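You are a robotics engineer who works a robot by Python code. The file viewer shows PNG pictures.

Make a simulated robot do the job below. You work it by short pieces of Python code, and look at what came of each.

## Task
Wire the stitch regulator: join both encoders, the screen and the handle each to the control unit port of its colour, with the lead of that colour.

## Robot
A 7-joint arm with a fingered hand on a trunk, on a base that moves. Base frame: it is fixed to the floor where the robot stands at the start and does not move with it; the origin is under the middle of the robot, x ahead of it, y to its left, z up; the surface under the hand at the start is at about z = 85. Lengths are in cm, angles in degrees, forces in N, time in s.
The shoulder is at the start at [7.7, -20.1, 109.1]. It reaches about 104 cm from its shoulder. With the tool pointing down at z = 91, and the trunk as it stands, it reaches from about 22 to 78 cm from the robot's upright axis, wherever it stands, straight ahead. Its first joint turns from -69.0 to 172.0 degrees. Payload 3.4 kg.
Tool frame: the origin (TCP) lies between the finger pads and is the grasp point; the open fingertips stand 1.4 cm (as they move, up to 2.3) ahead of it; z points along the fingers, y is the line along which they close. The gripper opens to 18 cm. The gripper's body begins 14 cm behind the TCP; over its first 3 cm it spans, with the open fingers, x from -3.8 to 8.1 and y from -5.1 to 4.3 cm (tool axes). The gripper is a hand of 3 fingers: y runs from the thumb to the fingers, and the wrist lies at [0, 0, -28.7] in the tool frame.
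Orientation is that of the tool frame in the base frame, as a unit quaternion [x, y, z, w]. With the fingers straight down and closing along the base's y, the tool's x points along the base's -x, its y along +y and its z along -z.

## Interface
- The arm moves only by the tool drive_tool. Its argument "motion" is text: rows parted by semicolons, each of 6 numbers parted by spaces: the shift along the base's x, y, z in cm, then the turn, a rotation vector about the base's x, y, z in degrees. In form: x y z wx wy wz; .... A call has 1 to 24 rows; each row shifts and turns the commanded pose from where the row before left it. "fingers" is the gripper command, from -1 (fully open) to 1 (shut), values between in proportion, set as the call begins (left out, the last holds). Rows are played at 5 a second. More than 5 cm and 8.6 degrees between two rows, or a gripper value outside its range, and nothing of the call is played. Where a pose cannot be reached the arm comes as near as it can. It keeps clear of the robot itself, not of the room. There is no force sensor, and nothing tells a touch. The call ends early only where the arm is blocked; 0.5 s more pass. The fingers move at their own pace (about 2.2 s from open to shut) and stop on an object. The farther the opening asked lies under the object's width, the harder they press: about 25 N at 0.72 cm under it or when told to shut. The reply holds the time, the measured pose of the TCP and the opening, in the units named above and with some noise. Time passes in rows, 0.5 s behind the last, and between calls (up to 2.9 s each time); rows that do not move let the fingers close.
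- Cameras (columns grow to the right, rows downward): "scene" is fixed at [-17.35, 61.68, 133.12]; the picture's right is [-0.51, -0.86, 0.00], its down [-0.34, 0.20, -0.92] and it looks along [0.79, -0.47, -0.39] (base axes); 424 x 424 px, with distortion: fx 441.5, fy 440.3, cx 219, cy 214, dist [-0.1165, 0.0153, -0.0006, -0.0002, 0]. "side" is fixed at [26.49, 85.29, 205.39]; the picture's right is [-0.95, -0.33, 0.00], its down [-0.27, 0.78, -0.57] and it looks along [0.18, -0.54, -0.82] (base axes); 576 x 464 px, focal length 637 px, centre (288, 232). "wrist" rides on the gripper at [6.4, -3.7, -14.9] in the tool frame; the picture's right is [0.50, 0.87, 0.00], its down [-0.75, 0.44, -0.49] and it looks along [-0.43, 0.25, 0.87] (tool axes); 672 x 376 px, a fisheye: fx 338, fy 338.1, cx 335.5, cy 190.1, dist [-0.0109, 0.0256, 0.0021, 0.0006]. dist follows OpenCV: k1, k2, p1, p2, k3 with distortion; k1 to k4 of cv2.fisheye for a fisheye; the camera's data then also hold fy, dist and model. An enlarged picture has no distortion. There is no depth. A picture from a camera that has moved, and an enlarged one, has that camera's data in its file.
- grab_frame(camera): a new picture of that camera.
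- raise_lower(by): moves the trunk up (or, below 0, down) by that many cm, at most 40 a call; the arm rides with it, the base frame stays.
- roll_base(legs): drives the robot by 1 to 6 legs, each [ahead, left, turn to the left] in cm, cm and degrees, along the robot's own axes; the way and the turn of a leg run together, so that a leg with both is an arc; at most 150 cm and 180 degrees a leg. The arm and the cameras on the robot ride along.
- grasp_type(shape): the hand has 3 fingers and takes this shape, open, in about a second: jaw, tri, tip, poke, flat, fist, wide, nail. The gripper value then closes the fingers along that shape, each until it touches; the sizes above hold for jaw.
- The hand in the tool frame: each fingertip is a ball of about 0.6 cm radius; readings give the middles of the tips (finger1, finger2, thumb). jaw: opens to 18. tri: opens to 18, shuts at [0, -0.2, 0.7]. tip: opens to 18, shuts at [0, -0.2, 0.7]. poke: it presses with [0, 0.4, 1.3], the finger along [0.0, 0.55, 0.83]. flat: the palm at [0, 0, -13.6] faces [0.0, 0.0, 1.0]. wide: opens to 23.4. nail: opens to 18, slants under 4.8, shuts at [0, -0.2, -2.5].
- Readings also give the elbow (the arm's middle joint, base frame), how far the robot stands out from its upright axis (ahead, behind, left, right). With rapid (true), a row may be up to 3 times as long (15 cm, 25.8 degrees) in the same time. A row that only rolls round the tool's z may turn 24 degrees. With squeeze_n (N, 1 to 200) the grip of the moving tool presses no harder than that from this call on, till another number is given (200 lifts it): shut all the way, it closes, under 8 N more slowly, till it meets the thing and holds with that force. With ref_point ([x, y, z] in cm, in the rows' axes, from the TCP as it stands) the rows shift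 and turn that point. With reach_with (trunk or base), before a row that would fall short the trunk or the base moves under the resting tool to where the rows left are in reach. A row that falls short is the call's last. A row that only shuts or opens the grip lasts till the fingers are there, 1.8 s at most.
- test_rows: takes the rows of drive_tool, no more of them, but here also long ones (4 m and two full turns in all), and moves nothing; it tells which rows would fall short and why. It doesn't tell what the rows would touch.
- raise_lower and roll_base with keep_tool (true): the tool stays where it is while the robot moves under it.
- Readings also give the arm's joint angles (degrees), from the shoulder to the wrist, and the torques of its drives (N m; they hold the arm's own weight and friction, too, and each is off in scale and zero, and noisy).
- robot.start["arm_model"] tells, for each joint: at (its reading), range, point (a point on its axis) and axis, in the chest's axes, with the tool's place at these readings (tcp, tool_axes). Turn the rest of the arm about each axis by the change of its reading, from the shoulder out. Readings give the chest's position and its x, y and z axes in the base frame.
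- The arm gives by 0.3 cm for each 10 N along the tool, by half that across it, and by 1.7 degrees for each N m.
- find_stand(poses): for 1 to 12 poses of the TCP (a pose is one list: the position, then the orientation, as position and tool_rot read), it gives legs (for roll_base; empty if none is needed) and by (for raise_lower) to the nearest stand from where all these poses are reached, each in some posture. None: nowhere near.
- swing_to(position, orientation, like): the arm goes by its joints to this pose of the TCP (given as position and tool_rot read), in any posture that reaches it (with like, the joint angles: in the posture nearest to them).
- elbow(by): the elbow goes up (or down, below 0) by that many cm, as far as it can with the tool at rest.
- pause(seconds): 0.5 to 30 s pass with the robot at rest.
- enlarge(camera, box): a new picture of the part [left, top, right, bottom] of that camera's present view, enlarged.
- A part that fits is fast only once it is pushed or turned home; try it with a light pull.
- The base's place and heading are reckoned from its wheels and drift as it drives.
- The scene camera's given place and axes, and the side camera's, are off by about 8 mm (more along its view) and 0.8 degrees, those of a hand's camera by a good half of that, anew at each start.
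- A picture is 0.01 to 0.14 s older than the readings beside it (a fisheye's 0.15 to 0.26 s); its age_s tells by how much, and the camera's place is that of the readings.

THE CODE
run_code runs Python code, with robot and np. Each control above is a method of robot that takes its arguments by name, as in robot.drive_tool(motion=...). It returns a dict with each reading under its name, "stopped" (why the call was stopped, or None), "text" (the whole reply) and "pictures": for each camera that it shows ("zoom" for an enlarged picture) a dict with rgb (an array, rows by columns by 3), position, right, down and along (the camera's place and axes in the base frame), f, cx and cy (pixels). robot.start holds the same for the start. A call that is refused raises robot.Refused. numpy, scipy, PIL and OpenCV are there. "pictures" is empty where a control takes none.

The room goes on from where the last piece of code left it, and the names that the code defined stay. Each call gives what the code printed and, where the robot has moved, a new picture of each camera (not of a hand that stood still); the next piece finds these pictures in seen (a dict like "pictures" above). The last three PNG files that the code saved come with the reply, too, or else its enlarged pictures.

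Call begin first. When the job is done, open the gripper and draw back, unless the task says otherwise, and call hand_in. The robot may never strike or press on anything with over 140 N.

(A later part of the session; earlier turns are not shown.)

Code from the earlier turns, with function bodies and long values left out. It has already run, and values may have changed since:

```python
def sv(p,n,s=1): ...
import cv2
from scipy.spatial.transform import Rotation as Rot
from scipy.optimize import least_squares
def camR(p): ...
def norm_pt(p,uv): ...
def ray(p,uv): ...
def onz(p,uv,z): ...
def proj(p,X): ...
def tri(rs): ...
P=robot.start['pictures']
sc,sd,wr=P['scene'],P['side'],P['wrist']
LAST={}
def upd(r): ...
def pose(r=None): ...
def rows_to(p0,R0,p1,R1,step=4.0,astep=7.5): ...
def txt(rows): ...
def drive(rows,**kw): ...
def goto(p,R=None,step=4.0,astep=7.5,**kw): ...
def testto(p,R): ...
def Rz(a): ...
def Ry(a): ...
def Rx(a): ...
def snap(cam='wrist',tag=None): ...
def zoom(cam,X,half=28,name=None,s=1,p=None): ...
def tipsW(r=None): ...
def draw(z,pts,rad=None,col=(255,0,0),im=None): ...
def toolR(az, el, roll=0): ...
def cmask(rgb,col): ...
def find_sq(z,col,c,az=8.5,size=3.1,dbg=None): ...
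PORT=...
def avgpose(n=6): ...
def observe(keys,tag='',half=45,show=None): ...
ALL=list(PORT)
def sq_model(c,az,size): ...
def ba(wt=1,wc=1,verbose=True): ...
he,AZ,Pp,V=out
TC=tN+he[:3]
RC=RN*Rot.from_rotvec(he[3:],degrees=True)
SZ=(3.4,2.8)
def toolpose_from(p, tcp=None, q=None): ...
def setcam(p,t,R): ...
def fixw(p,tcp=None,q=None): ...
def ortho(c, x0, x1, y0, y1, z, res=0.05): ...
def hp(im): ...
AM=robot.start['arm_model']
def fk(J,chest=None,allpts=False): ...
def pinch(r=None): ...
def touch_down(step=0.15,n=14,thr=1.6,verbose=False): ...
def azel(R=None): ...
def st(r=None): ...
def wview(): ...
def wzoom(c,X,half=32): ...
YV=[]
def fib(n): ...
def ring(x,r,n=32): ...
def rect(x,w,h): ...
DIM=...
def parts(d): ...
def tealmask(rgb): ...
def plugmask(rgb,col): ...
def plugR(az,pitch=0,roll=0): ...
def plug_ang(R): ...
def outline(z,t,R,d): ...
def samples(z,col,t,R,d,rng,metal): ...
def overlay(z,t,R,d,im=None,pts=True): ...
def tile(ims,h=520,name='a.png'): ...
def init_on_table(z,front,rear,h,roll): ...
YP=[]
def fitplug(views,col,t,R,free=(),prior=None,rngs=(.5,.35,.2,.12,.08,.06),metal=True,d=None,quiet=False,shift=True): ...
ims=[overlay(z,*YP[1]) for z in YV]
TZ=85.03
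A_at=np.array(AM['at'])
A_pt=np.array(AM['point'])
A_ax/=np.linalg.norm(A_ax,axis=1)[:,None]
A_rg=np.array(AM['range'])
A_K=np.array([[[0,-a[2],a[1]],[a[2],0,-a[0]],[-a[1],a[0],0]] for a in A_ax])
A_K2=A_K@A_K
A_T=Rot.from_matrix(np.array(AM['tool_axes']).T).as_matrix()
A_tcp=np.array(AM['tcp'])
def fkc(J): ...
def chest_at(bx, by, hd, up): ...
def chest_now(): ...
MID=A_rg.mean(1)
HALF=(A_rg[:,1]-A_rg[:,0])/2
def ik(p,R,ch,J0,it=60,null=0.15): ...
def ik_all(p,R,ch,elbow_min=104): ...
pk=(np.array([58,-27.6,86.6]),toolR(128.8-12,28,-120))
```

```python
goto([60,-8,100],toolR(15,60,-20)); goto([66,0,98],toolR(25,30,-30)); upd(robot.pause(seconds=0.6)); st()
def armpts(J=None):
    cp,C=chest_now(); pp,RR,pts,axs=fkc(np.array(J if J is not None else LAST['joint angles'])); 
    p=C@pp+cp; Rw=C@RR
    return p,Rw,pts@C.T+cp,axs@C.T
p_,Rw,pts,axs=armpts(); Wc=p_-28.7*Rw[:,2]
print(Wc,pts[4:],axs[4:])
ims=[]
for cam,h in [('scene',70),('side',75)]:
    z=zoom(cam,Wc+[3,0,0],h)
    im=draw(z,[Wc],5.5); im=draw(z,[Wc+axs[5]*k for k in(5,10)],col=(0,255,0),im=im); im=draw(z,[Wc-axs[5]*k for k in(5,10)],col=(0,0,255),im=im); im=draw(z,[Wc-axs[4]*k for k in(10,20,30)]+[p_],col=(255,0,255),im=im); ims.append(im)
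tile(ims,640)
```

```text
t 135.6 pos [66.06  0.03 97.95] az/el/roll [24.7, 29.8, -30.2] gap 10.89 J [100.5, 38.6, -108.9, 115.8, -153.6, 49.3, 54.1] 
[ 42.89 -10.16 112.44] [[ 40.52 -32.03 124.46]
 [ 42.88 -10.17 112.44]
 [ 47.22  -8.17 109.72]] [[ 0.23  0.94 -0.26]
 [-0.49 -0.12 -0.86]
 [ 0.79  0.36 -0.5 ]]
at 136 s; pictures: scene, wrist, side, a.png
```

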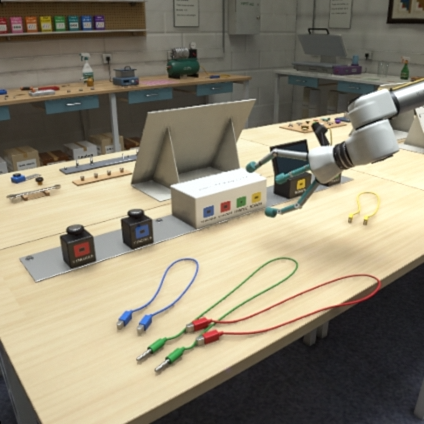

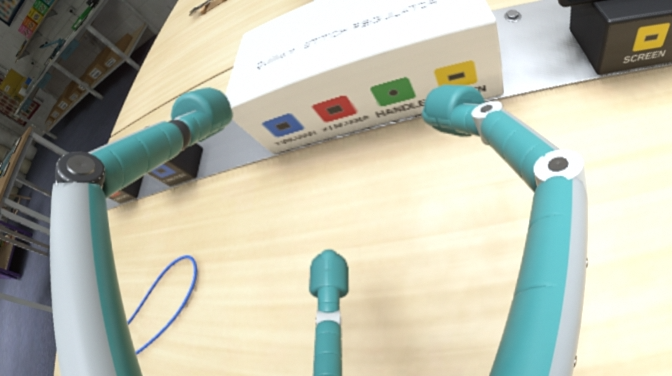

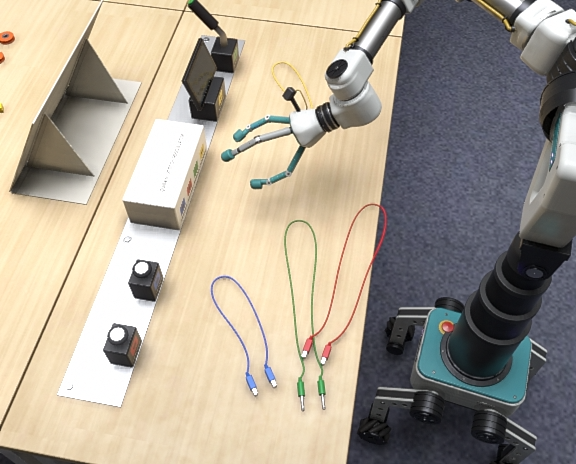

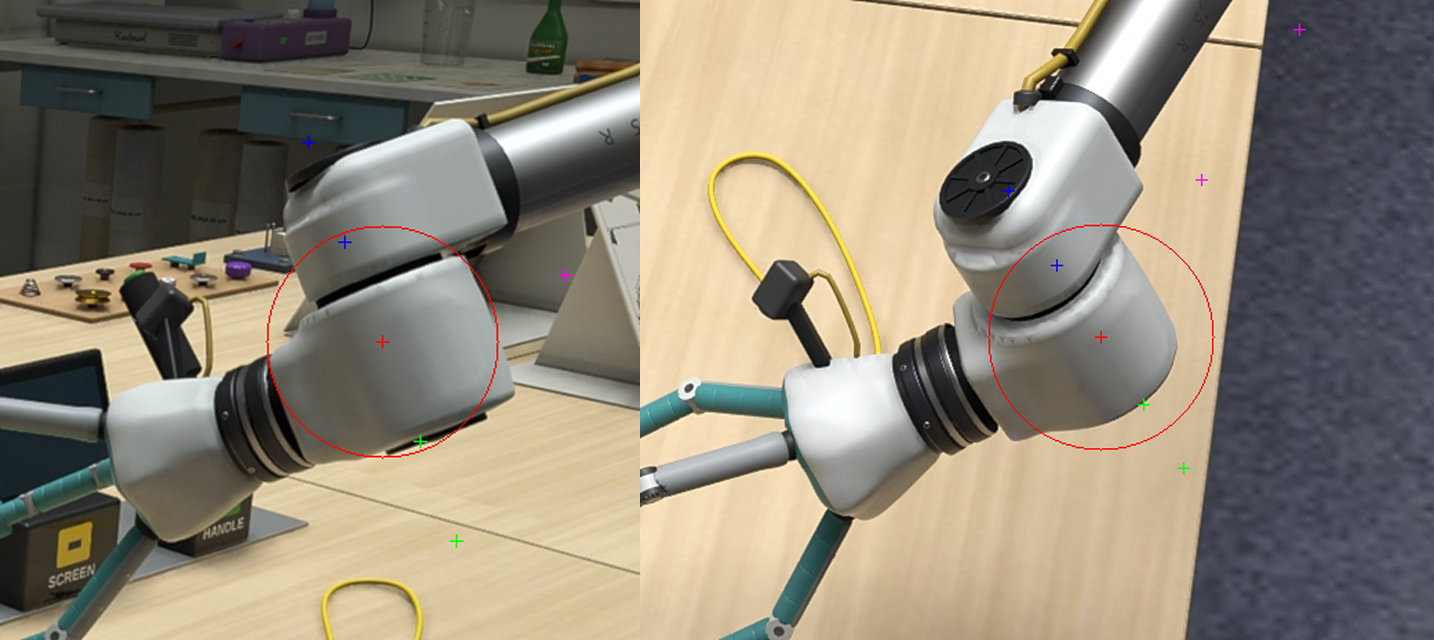

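```python
def clearance(pts,axs):
    Wc=pts[5];a=axs[5];s=np.sqrt(max(0,1-a[2]**2))
    return min(Wc[2]+0.6*a[2]-3.8*abs(a[2])-4.6*s,Wc[2]-6.8*a[2]-3.8*abs(a[2])-4.3*s,pts[3][2]-9,pts[4][2]-7)-TZ
def ik_all(p,R,ch,n=14,seed=0):
    rs=np.random.RandomState(seed);sols=[]
    for k in range(n):
        J0=np.array([rs.uniform(30,120),rs.uniform(10,70),rs.uniform(-130,-50),85,rs.uniform(-150,150),rs.choice([-60,60]),rs.uniform(-150,150)])
        J,e,m,pts,axs=ik(p,R,ch,J0,30,null=0.05)
        if e<0.1: sols.append((round(m),round(clearance(pts,axs),1),np.round(J).astype(int).tolist()))
    return sorted(sols,key=lambda s:-min(s[0]/5,s[1]))
def best(p,R,ch,sgn,n=14):
    s=[s for s in ik_all(p,R,ch,n) if s[2][5]*sgn>0]; return s[0] if s else None
for up in [10,22,34]:
  for b in [(0,0,0),(8,-10,8),(12,-20,8),(12,-30,8),(20,-20,8),(18,-35,8)]:
    ch=chest_at(*b,up)
    print(up,b,'pick',best(*pk,ch,1),best(*pk,ch,-1))
    for k in ['cy']: print('     ',k,best(PORT[k]-[3,0,0],toolR(33,11,-30),ch,1),best(PORT[k]-[3,0,0],toolR(33,11,-30),ch,-1))
```

```text
10 (0, 0, 0) pick (0, np.float64(5.4), [80, 34, -126, 17, -10, 115, 101]) (4, np.float64(8.8), [82, 37, -84, 33, 140, -111, -55])
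      cy (27, np.float64(4.4), [47, 44, -53, 91, -137, 11, -15]) (44, np.float64(0.6), [75, 47, -103, 88, -66, -21, -64])
10 (8, -10, 8) pick (26, np.float64(4.5), [89, 65, -121, 75, -21, 81, 114]) (24, np.float64(9.0), [49, 63, -46, 88, 133, -91, -30])
      cy (3, np.float64(4.5), [81, 49, -103, 120, 161, 48, 71]) (35, np.float64(-1.3), [71, 51, -107, 109, -43, -43, -91])
10 (12, -20, 8) pick (23, np.float64(4.2), [92, 63, -124, 91, -20, 65, 120]) (35, np.float64(8.9), [42, 60, -42, 105, 128, -80, -19])
      cy None (34, np.float64(-1.2), [48, 36, -84, 110, -35, -49, -119])
10 (12, -30, 8) pick (22, np.float64(4.0), [93, 53, -125, 95, -16, 55, 123]) (36, np.float64(5.7), [44, 49, -43, 108, 118, -76, -8])
      cy None (42, np.float64(-1.4), [68, 22, -105, 101, -29, -61, -105])
10 (20, -20, 8) pick (22, np.float64(4.1), [92, 72, -125, 106, -27, 59, 123]) (25, np.float64(8.9), [33, 70, -39, 119, 130, -71, -19])
      cy (3, np.float64(4.7), [65, 38, -92, 131, 161, 69, 55]) (24, np.float64(-1.4), [61, 38, -106, 120, -38, -66, -108])
10 (18, -35, 8) pick (25, np.float64(3.9), [89, 53, -122, 105, -22, 44, 130]) (26, np.float64(8.8), [69, 56, -80, 118, 128, -51, -10])
      cy (2, np.float64(1.8), [56, 16, -79, 112, 162, 67, 42]) (38, np.float64(-1.4), [64, 15, -105, 103, -28, -70, -109])
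22 (0, 0, 0) pick None None
      cy (28, np.float64(4.2), [54, 40, -81, 87, 136, 17, 80]) (53, np.float64(4.8), [59, 38, -94, 68, -101, -20, -35])
22 (8, -10, 8) pick (27, np.float64(5.3), [71, 53, -120, 57, -15, 82, 102]) (23, np.float64(8.9), [44, 52, -51, 71, 126, -92, -43])
      cy (21, np.float64(4.2), [60, 43, -97, 105, 143, 43, 78]) (38, np.float64(-0.2), [60, 42, -109, 88, -60, -42, -72])
22 (12, -20, 8) pick (28, np.float64(4.8), [72, 53, -119, 75, -17, 66, 109]) (35, np.float64(9.0), [37, 51, -48, 89, 122, -80, -31])
      cy (15, np.float64(4.6), [56, 32, -93, 104, 149, 51, 68]) (37, np.float64(-1.1), [57, 31, -110, 90, -49, -51, -85])
22 (12, -30, 8) pick (23, np.float64(4.6), [75, 44, -124, 79, -11, 56, 111]) (40, np.float64(9.0), [37, 42, -49, 92, 114, -75, -22])
      cy (13, np.float64(4.8), [53, 19, -88, 94, 151, 51, 61]) (18, np.float64(-0.5), [71, 12, -129, 82, -34, -61, -76])
22 (20, -20, 8) pick (31, np.float64(4.7), [68, 62, -116, 90, -24, 58, 111]) (39, np.float64(9.0), [27, 60, -47, 105, 122, -71, -30])
      cy (19, np.float64(4.8), [50, 34, -93, 115, 145, 59, 63]) (34, np.float64(-1.3), [54, 32, -113, 100, -49, -61, -91])
22 (18, -35, 8) pick (22, np.float64(4.5), [75, 44, -125, 91, -13, 44, 113]) (40, np.float64(8.9), [32, 42, -49, 104, 108, -68, -14])
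      cy (18, np.float64(4.0), [31, 11, -65, 97, 146, 46, 36]) (15, np.float64(-0.7), [70, 5, -132, 85, -28, -70, -79])
34 (0, 0, 0) pick None None
      cy (47, np.float64(4.0), [37, 26, -72, 65, 78, 16, 125]) (35, np.float64(4.6), [28, 20, -38, 62, 129, -12, 51])
34 (8, -10, 8) pick (15, np.float64(6.4), [51, 32, -122, 17, -4, 96, 91]) (22, np.float64(8.7), [51, 36, -74, 34, 134, -93, -66])
      cy (32, np.float64(4.6), [17, 27, -43, 84, 132, 10, 52]) (26, np.float64(4.7), [20, 27, -45, 67, -138, -12, -36])
34 (12, -20, 8) pick (30, np.float64(5.7), [57, 41, -117, 52, -12, 71, 98]) (33, np.float64(8.9), [35, 40, -52, 66, 118, -82, -46])
      cy (37, np.float64(4.7), [29, 24, -69, 85, 127, 31, 66]) (12, np.float64(3.8), [11, 12, -32, 70, -152, -4, -41])
34 (12, -30, 8) pick (28, np.float64(5.3), [59, 34, -119, 56, -9, 63, 103]) (39, np.float64(9.0), [35, 32, -52, 70, 112, -76, -38])
      cy (32, np.float64(4.8), [28, 9, -63, 75, 126, 29, 58]) (27, np.float64(0.3), [52, 7, -120, 55, -52, -51, -66])
34 (20, -20, 8) pick (29, np.float64(5.7), [56, 50, -118, 71, -15, 60, 98]) (42, np.float64(8.9), [25, 49, -52, 85, 118, -73, -43])
      cy (38, np.float64(4.8), [22, 27, -70, 97, 126, 38, 62]) (0, np.float64(4.4), [-2, 10, -26, 84, -164, -1, -37])
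34 (18, -35, 8) pick (33, np.float64(4.9), [55, 36, -114, 69, -17, 51, 108]) (47, np.float64(9.0), [29, 34, -54, 84, 107, -68, -30])
      cy (30, np.float64(4.8), [32, 7, -77, 77, 128, 42, 63]) (23, np.float64(-0.3), [50, 2, -124, 58, -44, -58, -72])
at 136 s; pictures: none, as the robot has not moved
```

```python
goto([50,-12,108],toolR(40,70,-30)); st()
def fzoom(cam,X,half):
    p=P[cam]; u=proj(FC.get(cam,p),X)[0]; H,W=p['rgb'].shape[:2]; hx=half*W/H
    cx=np.clip(u[0],hx,W-hx);cy=np.clip(u[1],half,H-half)
    z=robot.enlarge(camera=cam,box=[int(cx-hx),int(cy-half),int(cx+hx),int(cy+half)])['pictures']['zoom']
    if cam in FC:
        for k in ('position','right','down','along'): z[k]=np.array(FC[cam][k]).copy()
    return z
FC={}
def find_sq(z,col,c,az=None,size=None,dbg=None):
    az=AZ if az is None else az; size=size or SZ
    m=cmask(z['rgb'],col); m=cv2.morphologyEx(m,cv2.MORPH_OPEN,np.ones((3,3),np.uint8))
    cs,_=cv2.findContours(m,cv2.RETR_EXTERNAL,cv2.CHAIN_APPROX_NONE)
    pm=proj(z,sq_model(np.array(c,float),az,size)); A=abs(cv2.contourArea(pm.astype(np.float32)))
    cs=[k for k in cs if 0.55*A<cv2.contourArea(k)<1.7*A]
    if not cs: return None
    k=min(cs,key=lambda k:np.linalg.norm(k.reshape(-1,2).mean(0)-pm.mean(0))).reshape(-1,2).astype(float)
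    H,W=m.shape
    if k.min()<2 or k[:,0].max()>W-3 or k[:,1].max()>H-3: return None
    M=cv2.moments(k.astype(np.float32)); cen=np.array([M['m10'],M['m01']])/M['m00']
    q=(pm-pm.mean(0))*np.sqrt(M['m00']/A)+cen
    for it in range(3):
        L=[];res=[]
        for i in range(4):
            a,b=q[i],q[(i+1)%4]; e=b-a; l=np.linalg.norm(e); e/=l; n=np.array([-e[1],e[0]])
            s=(k-a)@e/l; d=(k-a)@n
            sel=(s>0.2)&(s<0.8)&(np.abs(d)<(0.15 if it==0 else 0.05)*A/l+1)
            if sel.sum()<6: return None
            pts=k[sel]; mu=pts.mean(0); nn=np.linalg.svd(pts-mu,full_matrices=False)[2][1]
            L.append(np.r_[nn,-nn@mu]); res.append(np.std((pts-mu)@nn))
        q=np.array([(lambda x:x[:2]/x[2])(np.cross(L[i-1],L[i])) for i in range(4)])
    if max(res)>1.3: return None
    if dbg is not None: cv2.polylines(dbg,[np.round(q).astype(np.int32)],True,(255,255,255),1)
    return q
FO={'scene':{},'side':{}}; ims=[]
for cam in FO:
    for k in ALL:
        z=fzoom(cam,PORT[k],38); q=find_sq(z,k[1],PORT[k])
        if q is not None: FO[cam][k]=norm_pt(z,q).mean(0)
        print(cam,k,None if q is None else q.mean(0)-proj(z,PORT[k])[0])
        if cam=='side' and k in('cg','dy','db'): ims.append(z['rgb'])
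tile(ims,400)
```

```text
t 137.4 pos [ 49.78 -12.01 108.03] az/el/roll [41.0, 69.7, -29.0] gap 10.89 J [131.9, 51.7, -121.3, 113.9, -73.1, 62.8, -14.5] 
scene cb [32.54 21.93]
scene cr [32.87 21.76]
scene cg [33.92 21.57]
scene cy [33.94 20.96]
scene dy [35.61 19.18]
scene dg [37.46 17.56]
scene db None
scene dr [13.88 19.74]
side cb None
side cr [-19.42  -6.31]
side cg None
side cy [-20.06  -6.11]
side dy None
side dg None
side db None
side dr [-32.84  11.9 ]
at 137 s; pictures: scene, wrist, side, a.png
```

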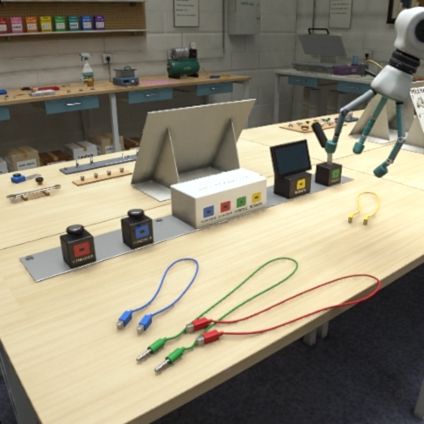

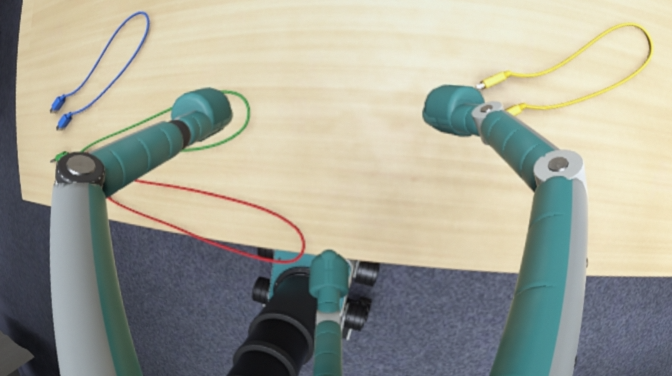

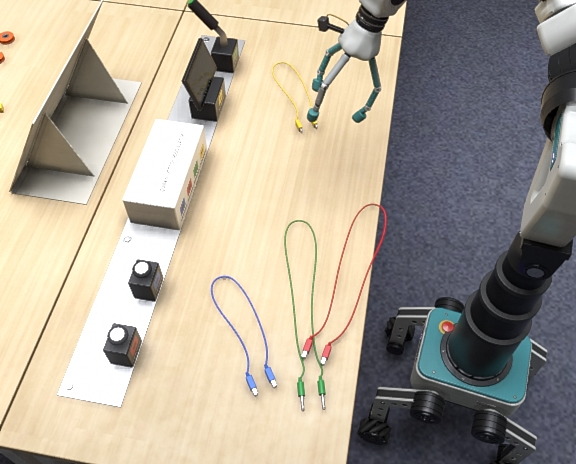

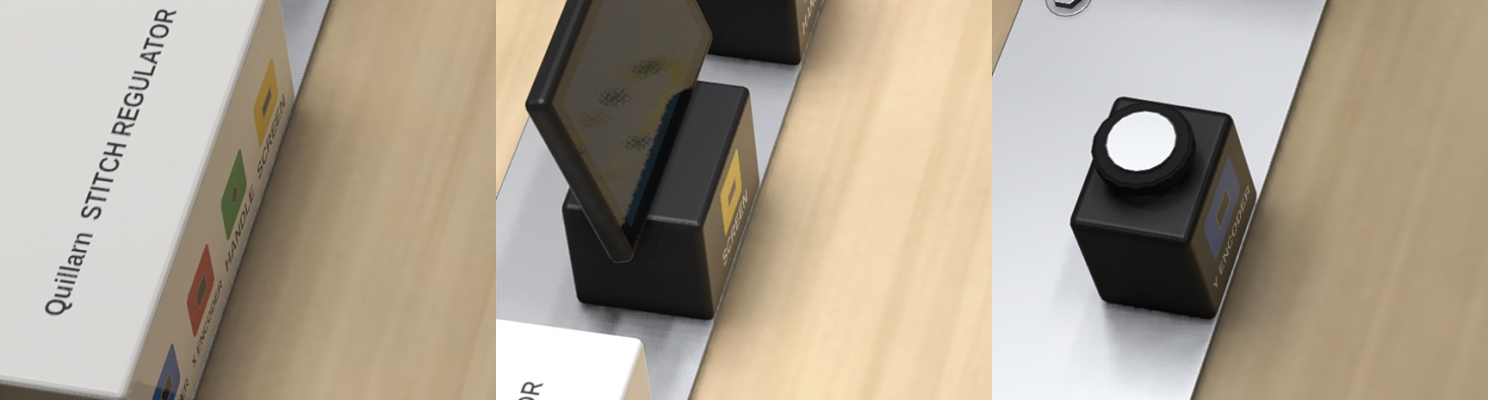

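```python
CORR={cam:[(PORT[k].copy(),v) for k,v in FO[cam].items() if k not in('dr','db')] for cam in FO}
def calib_fixed(cam):
    p=P[cam]; X=np.array([c[0] for c in CORR[cam]]); U=np.array([c[1] for c in CORR[cam]])
    def cam_(x):
        M=Rot.from_rotvec(x[3:],degrees=True).as_matrix()@Rot.from_matrix(camR(p)).as_matrix(); return p['position']+x[:3],M
    def res(x):
        o,M=cam_(x); c=(X-o)@M; return np.r_[((c[:,:2]/c[:,2:]-U)*c[:,2:]).ravel()/0.05,x/0.8]
    s=least_squares(res,np.zeros(6)); o,M=cam_(s.x)
    c={k:v for k,v in p.items() if k!='rgb'}; c['position']=o; c['right'],c['down'],c['along']=M.T; FC[cam]=c
    print(cam,s.x,'res cm',s.fun[:-6]*0.05)
def add_plug_corr(cam,col,t,R):
    z=fzoom(cam,t,38)
    pr=lambda t1,R1,d:np.r_[(R1*R.inv()).as_rotvec()*20,[(t1-t)@z['along']*5]]
    t1,R1,_=fitplug([z],col,t,R,prior=pr,rngs=(.8,.6,.4,.3,.2,.15),quiet=True)
    CORR[cam].append((t.copy(),norm_pt(z,proj(z,t1))[0])); return overlay(z,t1,R1,DIM[col])
ims=[]
for cam in FO:
    calib_fixed(cam)
    for y in YP: im=add_plug_corr(cam,'y',y[0],y[1])
    ims.append(im); calib_fixed(cam)
tile(ims,450)
```

```text
scene [ 0.41 -0.52  0.17  0.19 -0.48  0.8 ] res cm [ 0.    0.01  0.01 -0.   -0.02 -0.01  0.01 -0.01  0.01 -0.   -0.01  0.01]
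scene [ 0.64 -0.49  0.46  0.14 -0.26  0.78] res cm [ 0.    0.01  0.01 -0.   -0.02 -0.01  0.01 -0.01  0.01  0.   -0.01  0.01 -0.    0.    0.   -0.01]
side [-0.09  0.1   0.02  0.03  0.15 -0.27] res cm [-0.01  0.01  0.01 -0.01]
side [-0.28 -0.47 -0.57  0.17 -0.14 -0.37] res cm [ 0.01  0.03  0.01 -0.04 -0.01  0.01 -0.01  0.  ]
at 137 s; pictures: a.png
```

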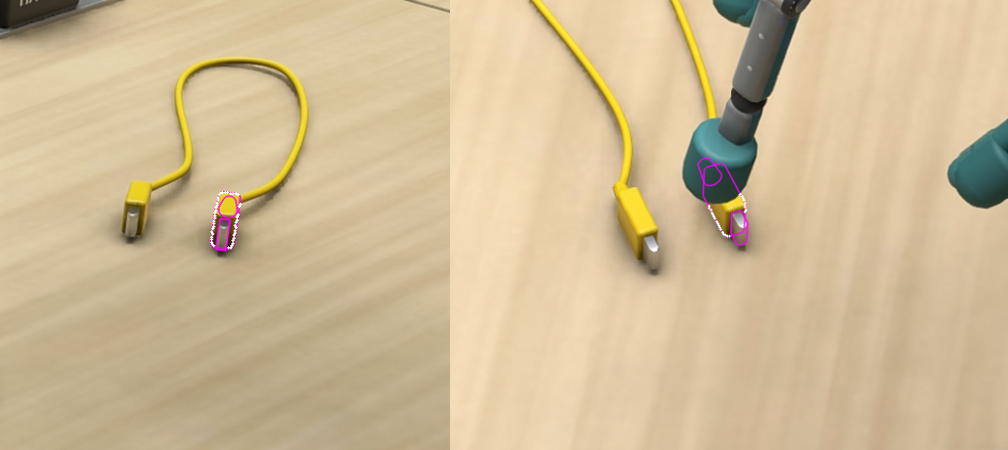

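```python
r=upd(robot.raise_lower(by=16,keep_tool=True)); st(); print(r['chest position'],r['chest axes'],r['trunk travel left (down, up)'])
r=upd(robot.roll_base(legs=[[6,-21,0],[7,0,8]])); print(r['text'])
```

```text
t 140.3 pos [ 49.8  -11.89 107.96] az/el/roll [40.9, 69.9, -29.2] gap 10.89 J [116.3, 47.5, -130.2, 113.6, -89.4, 46.1, -7.5] 
[0.22, -0.66, 140.09] [[1.0, 0.0, -0.0036], [0.0, 1.0, 0.0043], [0.0036, -0.0043, 1.0]] [-50.6, 3.6]
t: 143.5
position: [63.75, -25.74, 107.9]
tool_rot: [0.979, -0.102, 0.101, -0.142]
finger_gap: 10.89
shape: jaw
fingertips: [[5.18, 3.1, 0.82], [-5.22, 2.93, 0.8], [0.04, -5.92, 0.85]]
joint angles: [116.3, 47.4, -130.2, 113.6, -89.3, 46.2, -7.4]
joint torques: [20.98, -2.29, 8.65, 0.37, 0.26, -0.2, -0.29]
elbow: [46.79, -63.36, 150.64]
trunk travel left (down, up): [-50.7, 3.5]
robot x, y, heading: [12.75, -21.16, 8.0]
stands out: [55.2, 27.5, 26.1, 55.7]
chest position: [13.21, -21.13, 140.11]
chest axes: [[0.9905, 0.1373, -0.0038], [-0.1373, 0.9905, 0.003], [0.0041, -0.0025, 1.0]]
at 143 s; pictures: scene, wrist, side
```

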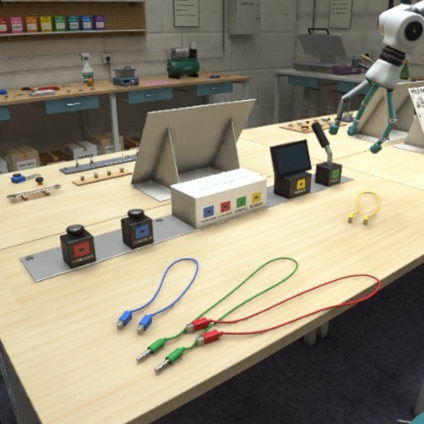

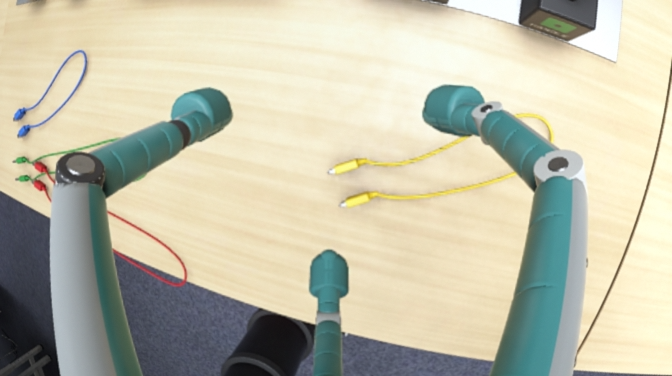

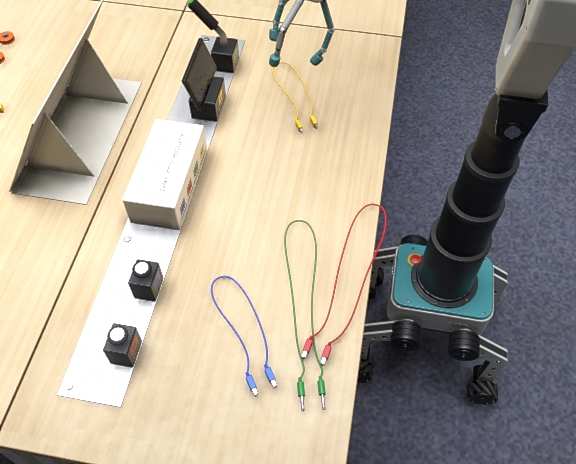

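```python
OD={'R':Rot.identity(),'t':np.zeros(3)}
def o2w(p,R=None):
    pw=OD['R'].apply(p)+OD['t']; return pw if R is None else (pw,OD['R']*R)
def w2o(p,R=None):
    po=OD['R'].inv().apply(np.array(p,float)-OD['t']); return po if R is None else (po,OD['R'].inv()*R)
def pose(r=None):
    r=r or LAST; return o2w(np.array(r['position'],float),Rot.from_quat(r['tool_rot']))
def chest_now(): return o2w(np.array(LAST['chest position'])),OD['R'].as_matrix()@np.array(LAST['chest axes']).T
def txt(rows):
    Ri=OD['R'].inv(); return '; '.join(' '.join('%.4f'%v for v in np.r_[Ri.apply(np.array(row[:3],float)),Ri.apply(np.array(row[3:],float))]) for row in rows)
def fixw(p): return setcam(p,*o2w(*toolpose_from(p)))
def st(r=None):
    r=r or LAST; p,R=pose(r); _,_,pts,axs=armpts(r['joint angles'])
    print('t',r['t'],'pos',p,'az/el/roll',[float(v) for v in azel(R)],'gap',r['finger_gap'],'J',np.round(r['joint angles']).astype(int).tolist(),'clr %.1f'%clearance(pts,axs),r['stopped'] or '')
def swing(p,R,like=None):
    po,Ro=w2o(p,R); kw={} if like is None else {'like':[float(v) for v in like]}
    r=upd(robot.swing_to(position=[float(v) for v in po],orientation=[float(v) for v in Ro.as_quat()],**kw)); return r
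def settle(s=0.6): return upd(robot.pause(seconds=s))
def see_ports(keys=None):
    settle(); c=wview(); sq={}
    for k in keys or PORT:
        v=(PORT[k]-c['position'])@camR(c)
        if v[2]<3 or np.linalg.norm(v)>50: continue
        u=proj(c,PORT[k])[0]
        if not(25<u[0]<647 and 22<u[1]<354): continue
        z=wzoom(c,PORT[k],float(np.clip(338*3.6/np.linalg.norm(v),30,100))); q=find_sq(z,k[1],PORT[k])
        if q is not None: sq[k]=norm_pt(z,q)
    print(list(sq),end=' '); return {'tool':w2o(*c['tool']),'sq':sq}
KNOWN=['cb','cr','cg','cy','dy','dg']
def reloc(obs,new=()):
    obs=[o for o in obs if o['sq']]; n=len(obs); c0=np.mean([o2w(o['tool'][0]) for o in obs],0)
    def T(x):
        dR=Rot.from_rotvec(x[3:6],degrees=True); return dR*OD['R'],dR.apply(OD['t']-c0)+c0+x[:3]
    def res(x):
        Rw,tw=T(x); a=[]; Pn=dict(PORT)
        for i,k in enumerate(new): Pn[k]=PORT[k]+x[6+6*n+3*i:9+6*n+3*i]
        for i,o in enumerate(obs):
            v=x[6+6*i:12+6*i]; p=Rw.apply(o['tool'][0])+tw+v[:3]; R=Rot.from_rotvec(v[3:],degrees=True)*Rw*o['tool'][1]
            for k,q in o['sq'].items():
                if k not in KNOWN and k not in new: continue
                X=(R*RC).inv().apply(sq_model(Pn[k],AZ,(3.37,2.76) if k[0]=='c' else (3.42,2.82))-p-R.apply(TC)); a.append((X[:,:2]/X[:,2:]-q).ravel()/0.0007)
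            a.append(v/[.06,.06,.06,.07,.07,.07])
        return np.r_[np.concatenate(a),x[:6]/[2,2,.2,.1,.1,2],x[6+6*n:]/5]
    s=least_squares(res,np.zeros(6+6*n+3*len(new)),loss='soft_l1',f_scale=2)
    OD['R'],OD['t']=T(s.x)
    for i,k in enumerate(new): PORT[k]=PORT[k]+s.x[6+6*n+3*i:9+6*n+3*i]; print(k,PORT[k])
    print('reloc',s.x[:6],'rms',np.sqrt(np.mean(s.fun**2)).round(2))
ch=chest_now()
pi_,Ri_=np.array([68,-8,98.]),toolR(25,28,-30)
print(ik_all(pi_,Ri_,ch,20)[:6])
```

```text
[(33, np.float64(15.1), [33, 30, -84, 111, -25, -64, -129]), (33, np.float64(15.1), [38, 31, -89, 111, -24, -66, -125]), (32, np.float64(15.1), [56, 31, -110, 112, -20, -70, -108]), (32, np.float64(15.2), [60, 30, -115, 112, -19, -71, -104]), (32, np.float64(15.2), [60, 30, -115, 112, -19, -71, -104]), (8, np.float64(9.4), [-11, -15, -28, 111, -22, -45, 154])]
at 143 s; pictures: none, as the robot has not moved
```

```python
def trace(J,way,ch=None,verbose=True,null=0.1):
    ch=ch or chest_now(); cp,C=ch; pp,RR,_,_=fkc(np.array(J,float)); p0=C@pp+cp; R0=Rot.from_matrix(C@RR); J=np.array(J,float)
    for p1,R1 in way:
        mm=99;cl=99;ee=0;jump=0
        for row in rows_to(p0,R0,p1,R1,3,5):
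            p0=p0+row[:3];R0=Rot.from_rotvec(row[3:],degrees=True)*R0
            Jn,e,m,pts,axs=ik(p0,R0,ch,J,16,null); jump=max(jump,abs(Jn-J).max()); J=Jn; mm=min(mm,m);cl=min(cl,clearance(pts,axs));ee=max(ee,e)
        if verbose: print(np.round(J).astype(int),'margin %.0f clr %.1f err %.2f jump %.0f'%(mm,cl,ee,jump))
    return J
s=best(*pk,ch,1); print(s)
nrm=np.array([np.cos(np.radians(AZ)),np.sin(np.radians(AZ)),0]); lat=np.array([-nrm[1],nrm[0],0]); UP=np.array([0,0,1.])
for k in ['cy','dy']:
    J=trace(s[2],[pk,(pk[0]+[0,0,6],pk[1]),(np.array([66,-18,93]),toolR(75,18,-75)),(PORT[k]-8*nrm+[0,0,1],toolR(33,11,-30)),(PORT[k]-2*nrm,toolR(33,11,-30))])
```

```text
(29, np.float64(5.4), [61, 45, -118, 62, -13, 67, 101])
[  56   45 -110   61  -20   68  104] margin 37 clr 5.1 err 0.00 jump 8
[  57   51 -100   70  -29   69  114] margin 43 clr 7.8 err 0.00 jump 6
[ 45  54 -97  97  24  21 129] margin 36 clr 6.2 err 0.00 jump 7
[-10 -13 -16  97  27 -16 107] margin 10 clr 4.5 err 0.00 jump 10
[  0 -11 -16  87  27 -14 111] margin 11 clr 3.6 err 0.00 jump 4
[  56   45 -110   61  -20   68  104] margin 37 clr 5.1 err 0.00 jump 8
[  57   51 -100   70  -29   69  114] margin 43 clr 7.8 err 0.00 jump 6
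[ 45  54 -97  97  24  21 129] margin 36 clr 6.2 err 0.00 jump 7
[ 16  48 -56 105 124  24  72] margin 39 clr 4.8 err 0.00 jump 16
[ 24  43 -60  95 122  21  77] margin 41 clr 4.2 err 0.00 jump 4
at 143 s; pictures: none, as the robot has not moved
```

```python
r=swing([57,-27,106],toolR(117,45,-120),like=[65,55,-105,75,-25,80,110]); st()
RO=[]
goto([58,-27,97],toolR(117,28,-120)); st()
goto([66,-20,97],toolR(75,18,-75),astep=5); st(); RO.append(see_ports())
t=testto(PORT['cy']-9*nrm+[0,0,6],toolR(33,11,-30)); print(t)
goto(PORT['cy']-9*nrm+[0,0,6],toolR(33,11,-30),astep=5); st(); RO.append(see_ports())
```

```text
t 147.9 pos [ 56.97 -26.89 105.99] az/el/roll [116.5, 45.0, -120.5] gap 10.89 J [92, 61, -120, 99, -42, 57, 142] clr 31.0 
t 148.9 pos [ 58.2  -27.18  96.96] az/el/roll [117.3, 27.8, -119.6] gap 10.89 J [69, 54, -114, 78, -22, 65, 114] clr 15.0 
t 152.3 pos [ 65.78 -20.01  96.96] az/el/roll [75.3, 18.2, -74.6] gap 10.89 J [49, 60, -98, 103, 21, 19, 134] clr 12.5 
['cb', 'cr', 'cg', 'cy'] every row is in reach
fingertips at the last pose, as now bent (base frame): [[74.0, -11.3, 95.4], [68.3, -4.3, 90.3], [69.9, -3.2, 100.5]]
t 157.3 pos [69.91 -6.75 95.6 ] az/el/roll [32.9, 10.8, -30.0] gap 10.89 J [-11, -8, -24, 102, -1, -16, 139] clr 8.0 
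['cb', 'cr', 'cg', 'cy']
at 158 s; pictures: scene, wrist, side, 332_zoom.png, 333_zoom.png, 334_zoom.png
```

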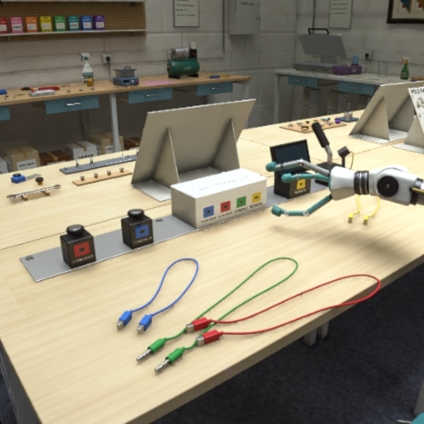

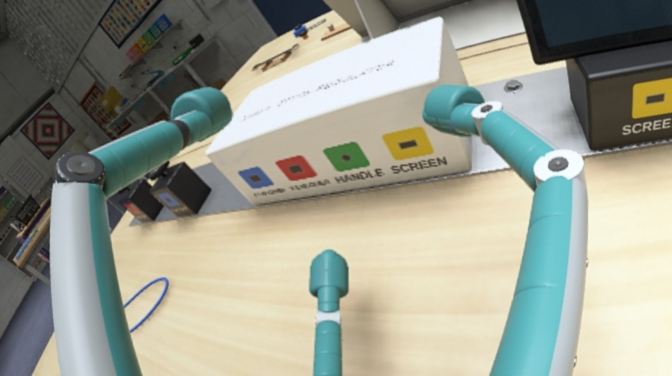

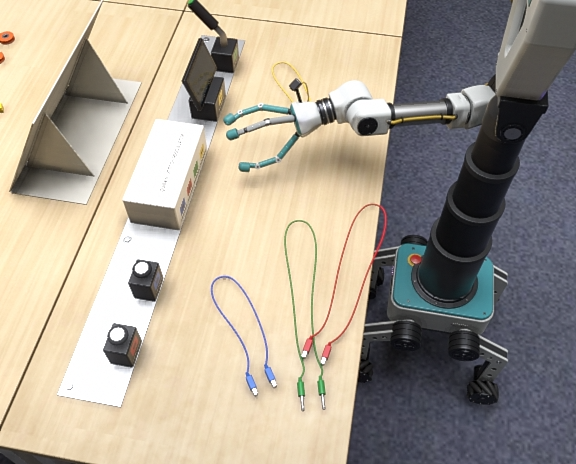

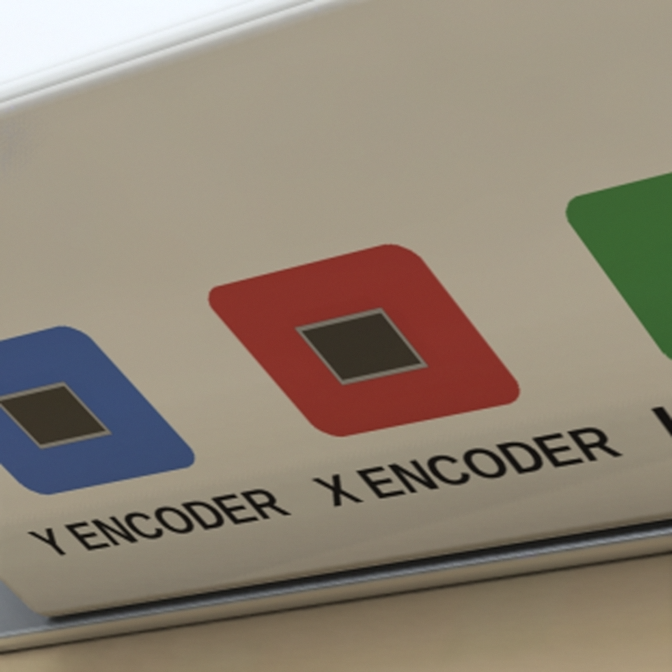

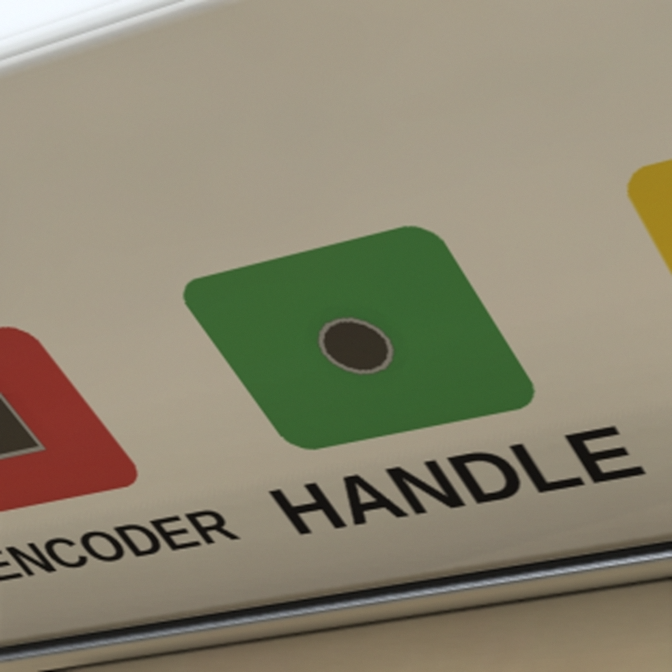

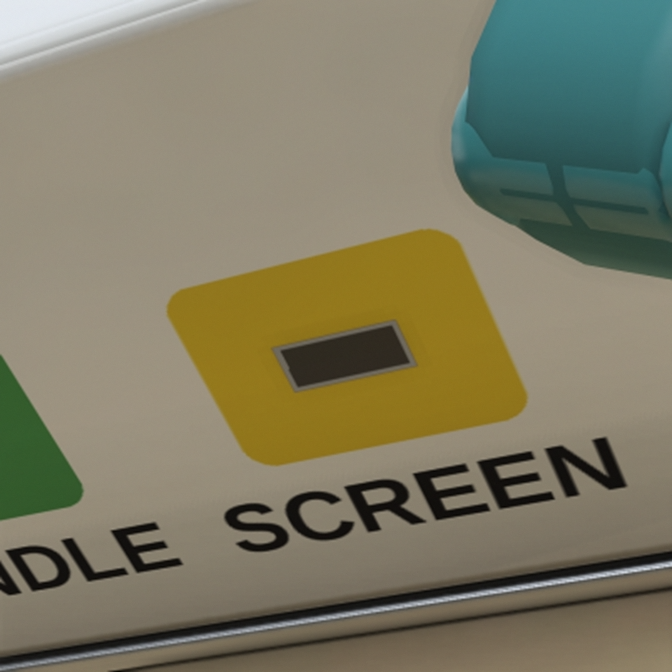

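```python
goto(PORT['dy']-11*nrm+[0,0,7],toolR(28,12,-30),astep=5); st(); RO.append(see_ports())
reloc(RO)
goto([66,-20,97],toolR(75,18,-75),astep=5); st()
U={'f1':np.array([.866,.5,0]),'f2':np.array([-.866,.5,0]),'th':np.array([0,-1.,0])}
ROLL={'th':0,'f1':-120,'f2':120}
def grip_pose(t,R,top='f1',el=28,yaw=-12,s=2.05,h=0.8,r=1.33):
    az=plug_ang(R)[0]; ax=np.array([np.cos(np.radians(az)),np.sin(np.radians(az)),0])
    M=t-s*ax; M[2]=TZ+h; Rt=toolR(az+yaw,el,ROLL[top])
    return M-Rt.apply(-r/2*U[top]+[0,0,0.7]),Rt
gp,gR=grip_pose(*YP[1][:2])
goto(gp+[0,0,9],gR,astep=5); st()
goto(gp+[0,0,4.5],gR,fingers=0.3); settle(); st()
c=wview(); z=wzoom(c,YP[1][0],60)
onT=lambda hh:(lambda t1,R1,d:np.r_[(t1[2]-TZ-hh)*1.0,plug_ang_rad(R1)[1]*3])
def plug_ang_rad(R): return R.as_euler('ZYX')
y2=fitplug([z],'y',*YP[1][:2],prior=onT(0.92)); print(YP[1][0])
tile([overlay(z,*y2)],600)
```

```text
t 159.4 pos [ 70.72 -25.63  96.7 ] az/el/roll [28.2, 12.2, -30.0] gap 10.89 J [-16, 11, -15, 115, 11, -18, 145] clr 8.7 
['cr', 'cg', 'cy', 'dy', 'dg'] reloc [-0.    0.32  0.01  0.02 -0.05  0.05] rms 0.56
t 163.6 pos [ 65.95 -19.88  96.77] az/el/roll [74.9, 17.9, -75.2] gap 10.89 J [38, 58, -84, 99, 2, 21, 148] clr 10.5 
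t 167.1 pos [ 57.92 -27.62  95.7 ] az/el/roll [116.8, 27.9, -120.1] gap 10.89 J [56, 55, -96, 75, -32, 69, 119] clr 13.5 
t 168.6 pos [ 58.02 -27.53  91.2 ] az/el/roll [116.9, 27.9, -119.9] gap 6.22 J [53, 51, -96, 69, -32, 69, 115] clr 9.3 
plug [ 56.53 -25.76  85.93] az/pitch/roll [128.5  -0.3  89.3] n [164] med 0.0046 {} sh [0.]
[ 56.48 -25.72  85.89]
at 169 s; pictures: scene, wrist, side, a.png
```

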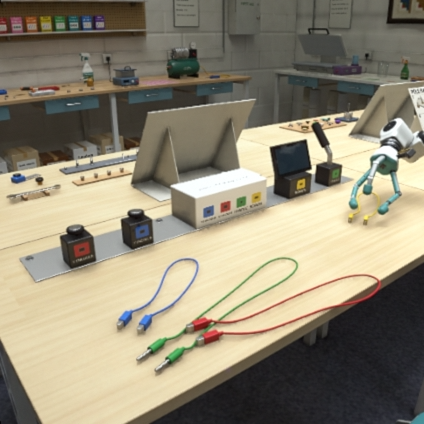

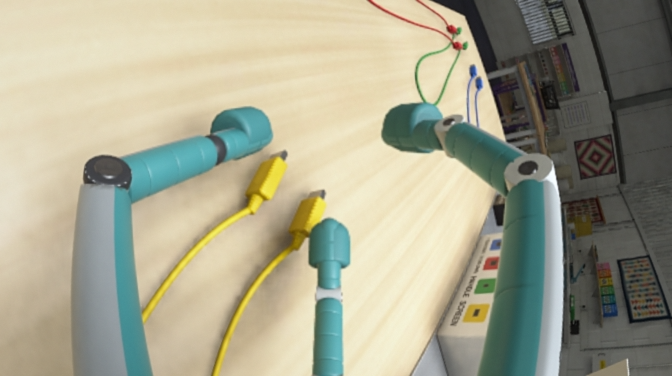

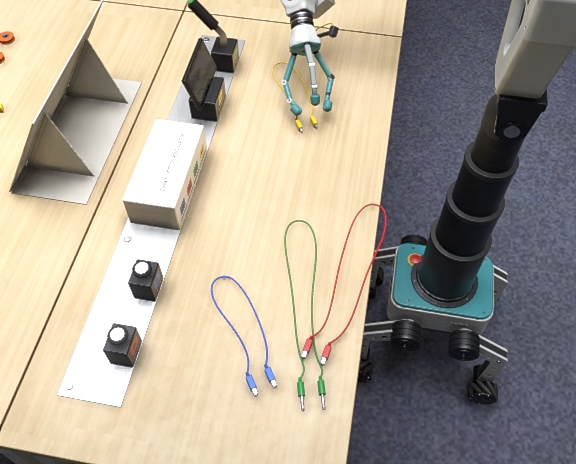

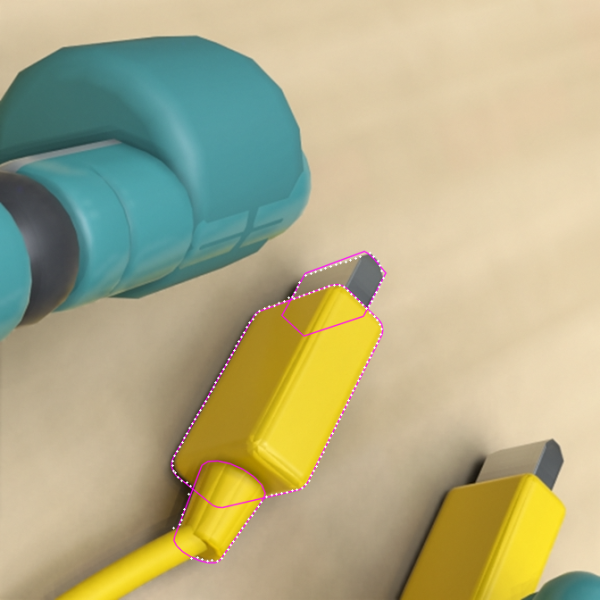

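```python
gp,gR=grip_pose((YP[1][0]+y2[0])/2,YP[1][1])
drive([np.zeros(6)]*3,fingers=0.69)
goto(gp+[0,0,2],gR,step=1.5); goto(gp+[0,0,0.45],gR,step=0.8); settle(); st(); print(LAST['joint torques']); print(tipsW()-[0,0,TZ])
def views3(X,hw=50,hf=36):
    c=wview(); return [wzoom(c,X,hw),fzoom('scene',X,hf),fzoom('side',X,hf+3)]
vs=views3(y2[0]+[0.5,-0.6,0],65)
y3=fitplug(vs,'y',*y2[:2])
tile([draw(z,tipsW(),0.65,im=overlay(z,*y3)) for z in vs],480)
```

```text
t 172.5 pos [ 57.88 -27.75  87.14] az/el/roll [116.9, 28.0, -120.1] gap 2.73 J [50, 47, -96, 62, -30, 70, 110] clr 5.5 
[20.58, 8.49, 6.99, 2.92, 0.23, 0.54, -0.24]
[[ 57.19 -26.41   3.48]
 [ 59.4  -26.9    0.91]
 [ 56.26 -28.45   0.87]]
plug [ 56.47 -25.77  85.84] az/pitch/roll [128.7  -0.3  89.8] n [151, 51, 47] med 0.0091 {} sh [0.06 0.05 0.01]
at 173 s; pictures: scene, wrist, side, a.png
```

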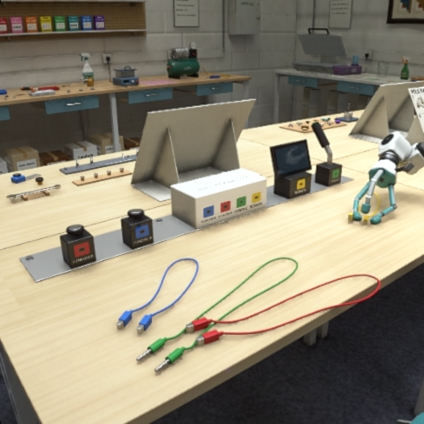

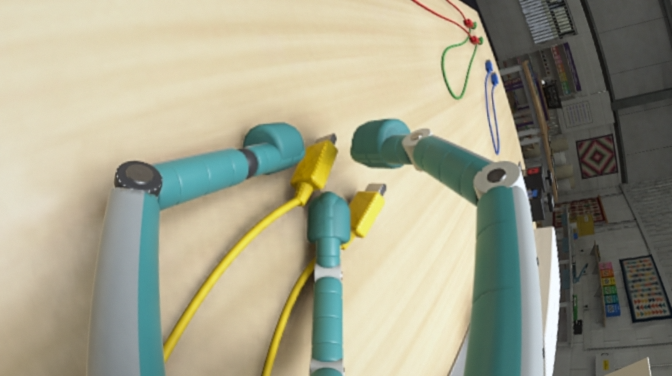

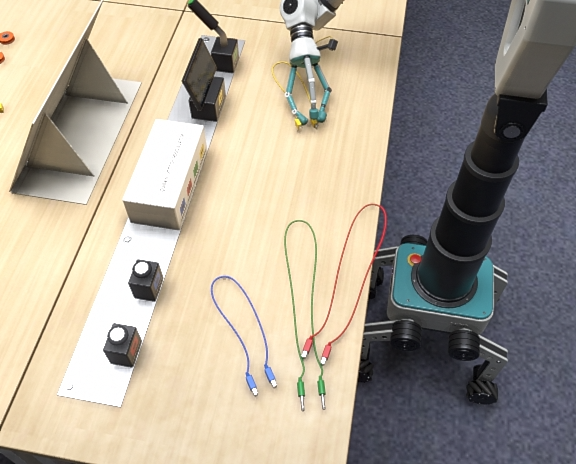

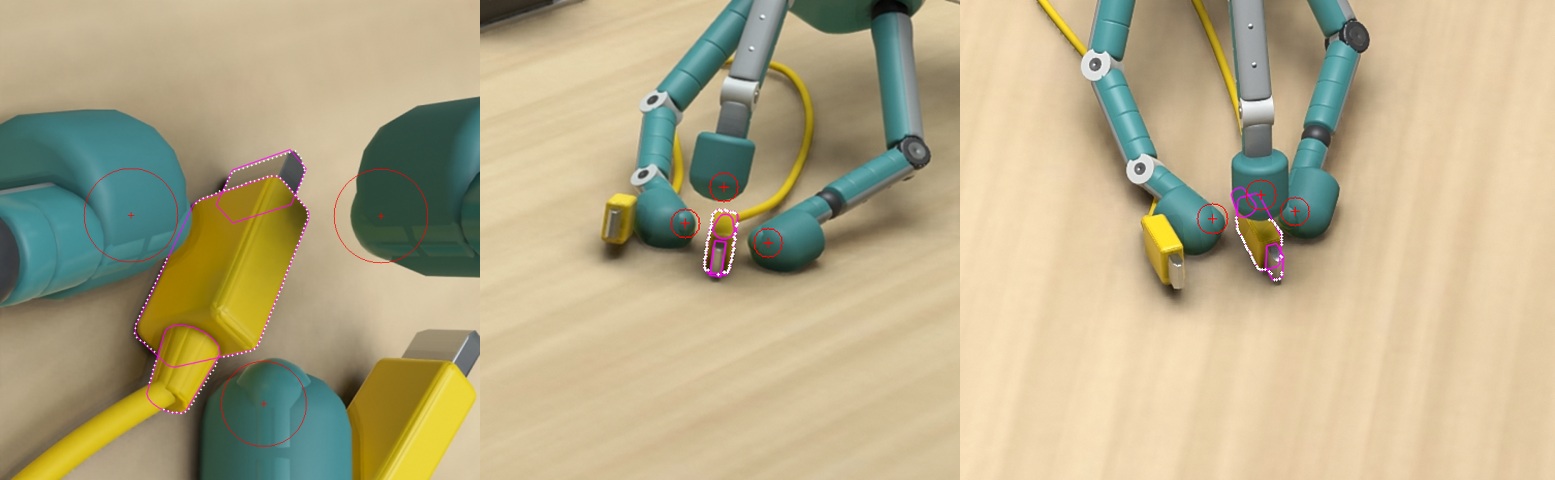

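```python
def tips_in(t,R): return R.inv().apply(tipsW()-t)
drive([np.zeros(6),[0,0,-0.15,0,0,0],[0,0,-0.15,0,0,0]],fingers=0.78); print(LAST['finger_gap'],LAST['fingertips'],LAST['joint torques'])
drive([np.zeros(6)]*4,fingers=1.0,squeeze_n=15); settle(); st(); print(LAST['fingertips'],LAST['joint torques'])
vs=views3(y2[0]+[0.5,-0.6,0],65)
y3=fitplug(vs,'y',*y3[:2]); print(tips_in(*y3[:2]))
tile([draw(z,tipsW(),0.65,im=overlay(z,*y3)) for z in vs],480)
```

```text
1.93 [[1.54, 0.73, 0.75], [-1.38, 0.86, 0.75], [-0.03, -1.65, 0.66]] [19.79, 8.53, 6.49, 2.8, 0.1, 0.58, -0.25]
t 176.7 pos [ 57.82 -27.75  87.  ] az/el/roll [116.9, 27.9, -119.9] gap 0.54 J [50, 47, -96, 62, -30, 70, 110] clr 5.2 
[[0.5, 0.4, 0.75], [-0.92, 0.73, 0.77], [0.01, -0.86, 0.69]] [20.34, 8.35, 6.77, 2.51, 0.04, 0.18, -0.25]
plug [ 56.67 -25.5   85.85] az/pitch/roll [124.1  -0.7  89.4] n [62, 34, 33] med 0.0129 {} sh [0.03 0.05 0.03]
[[-1.58  1.34 -0.08]
 [-2.17  0.37  0.84]
 [-2.01  0.44 -1.  ]]
at 177 s; pictures: scene, wrist, side, a.png
```

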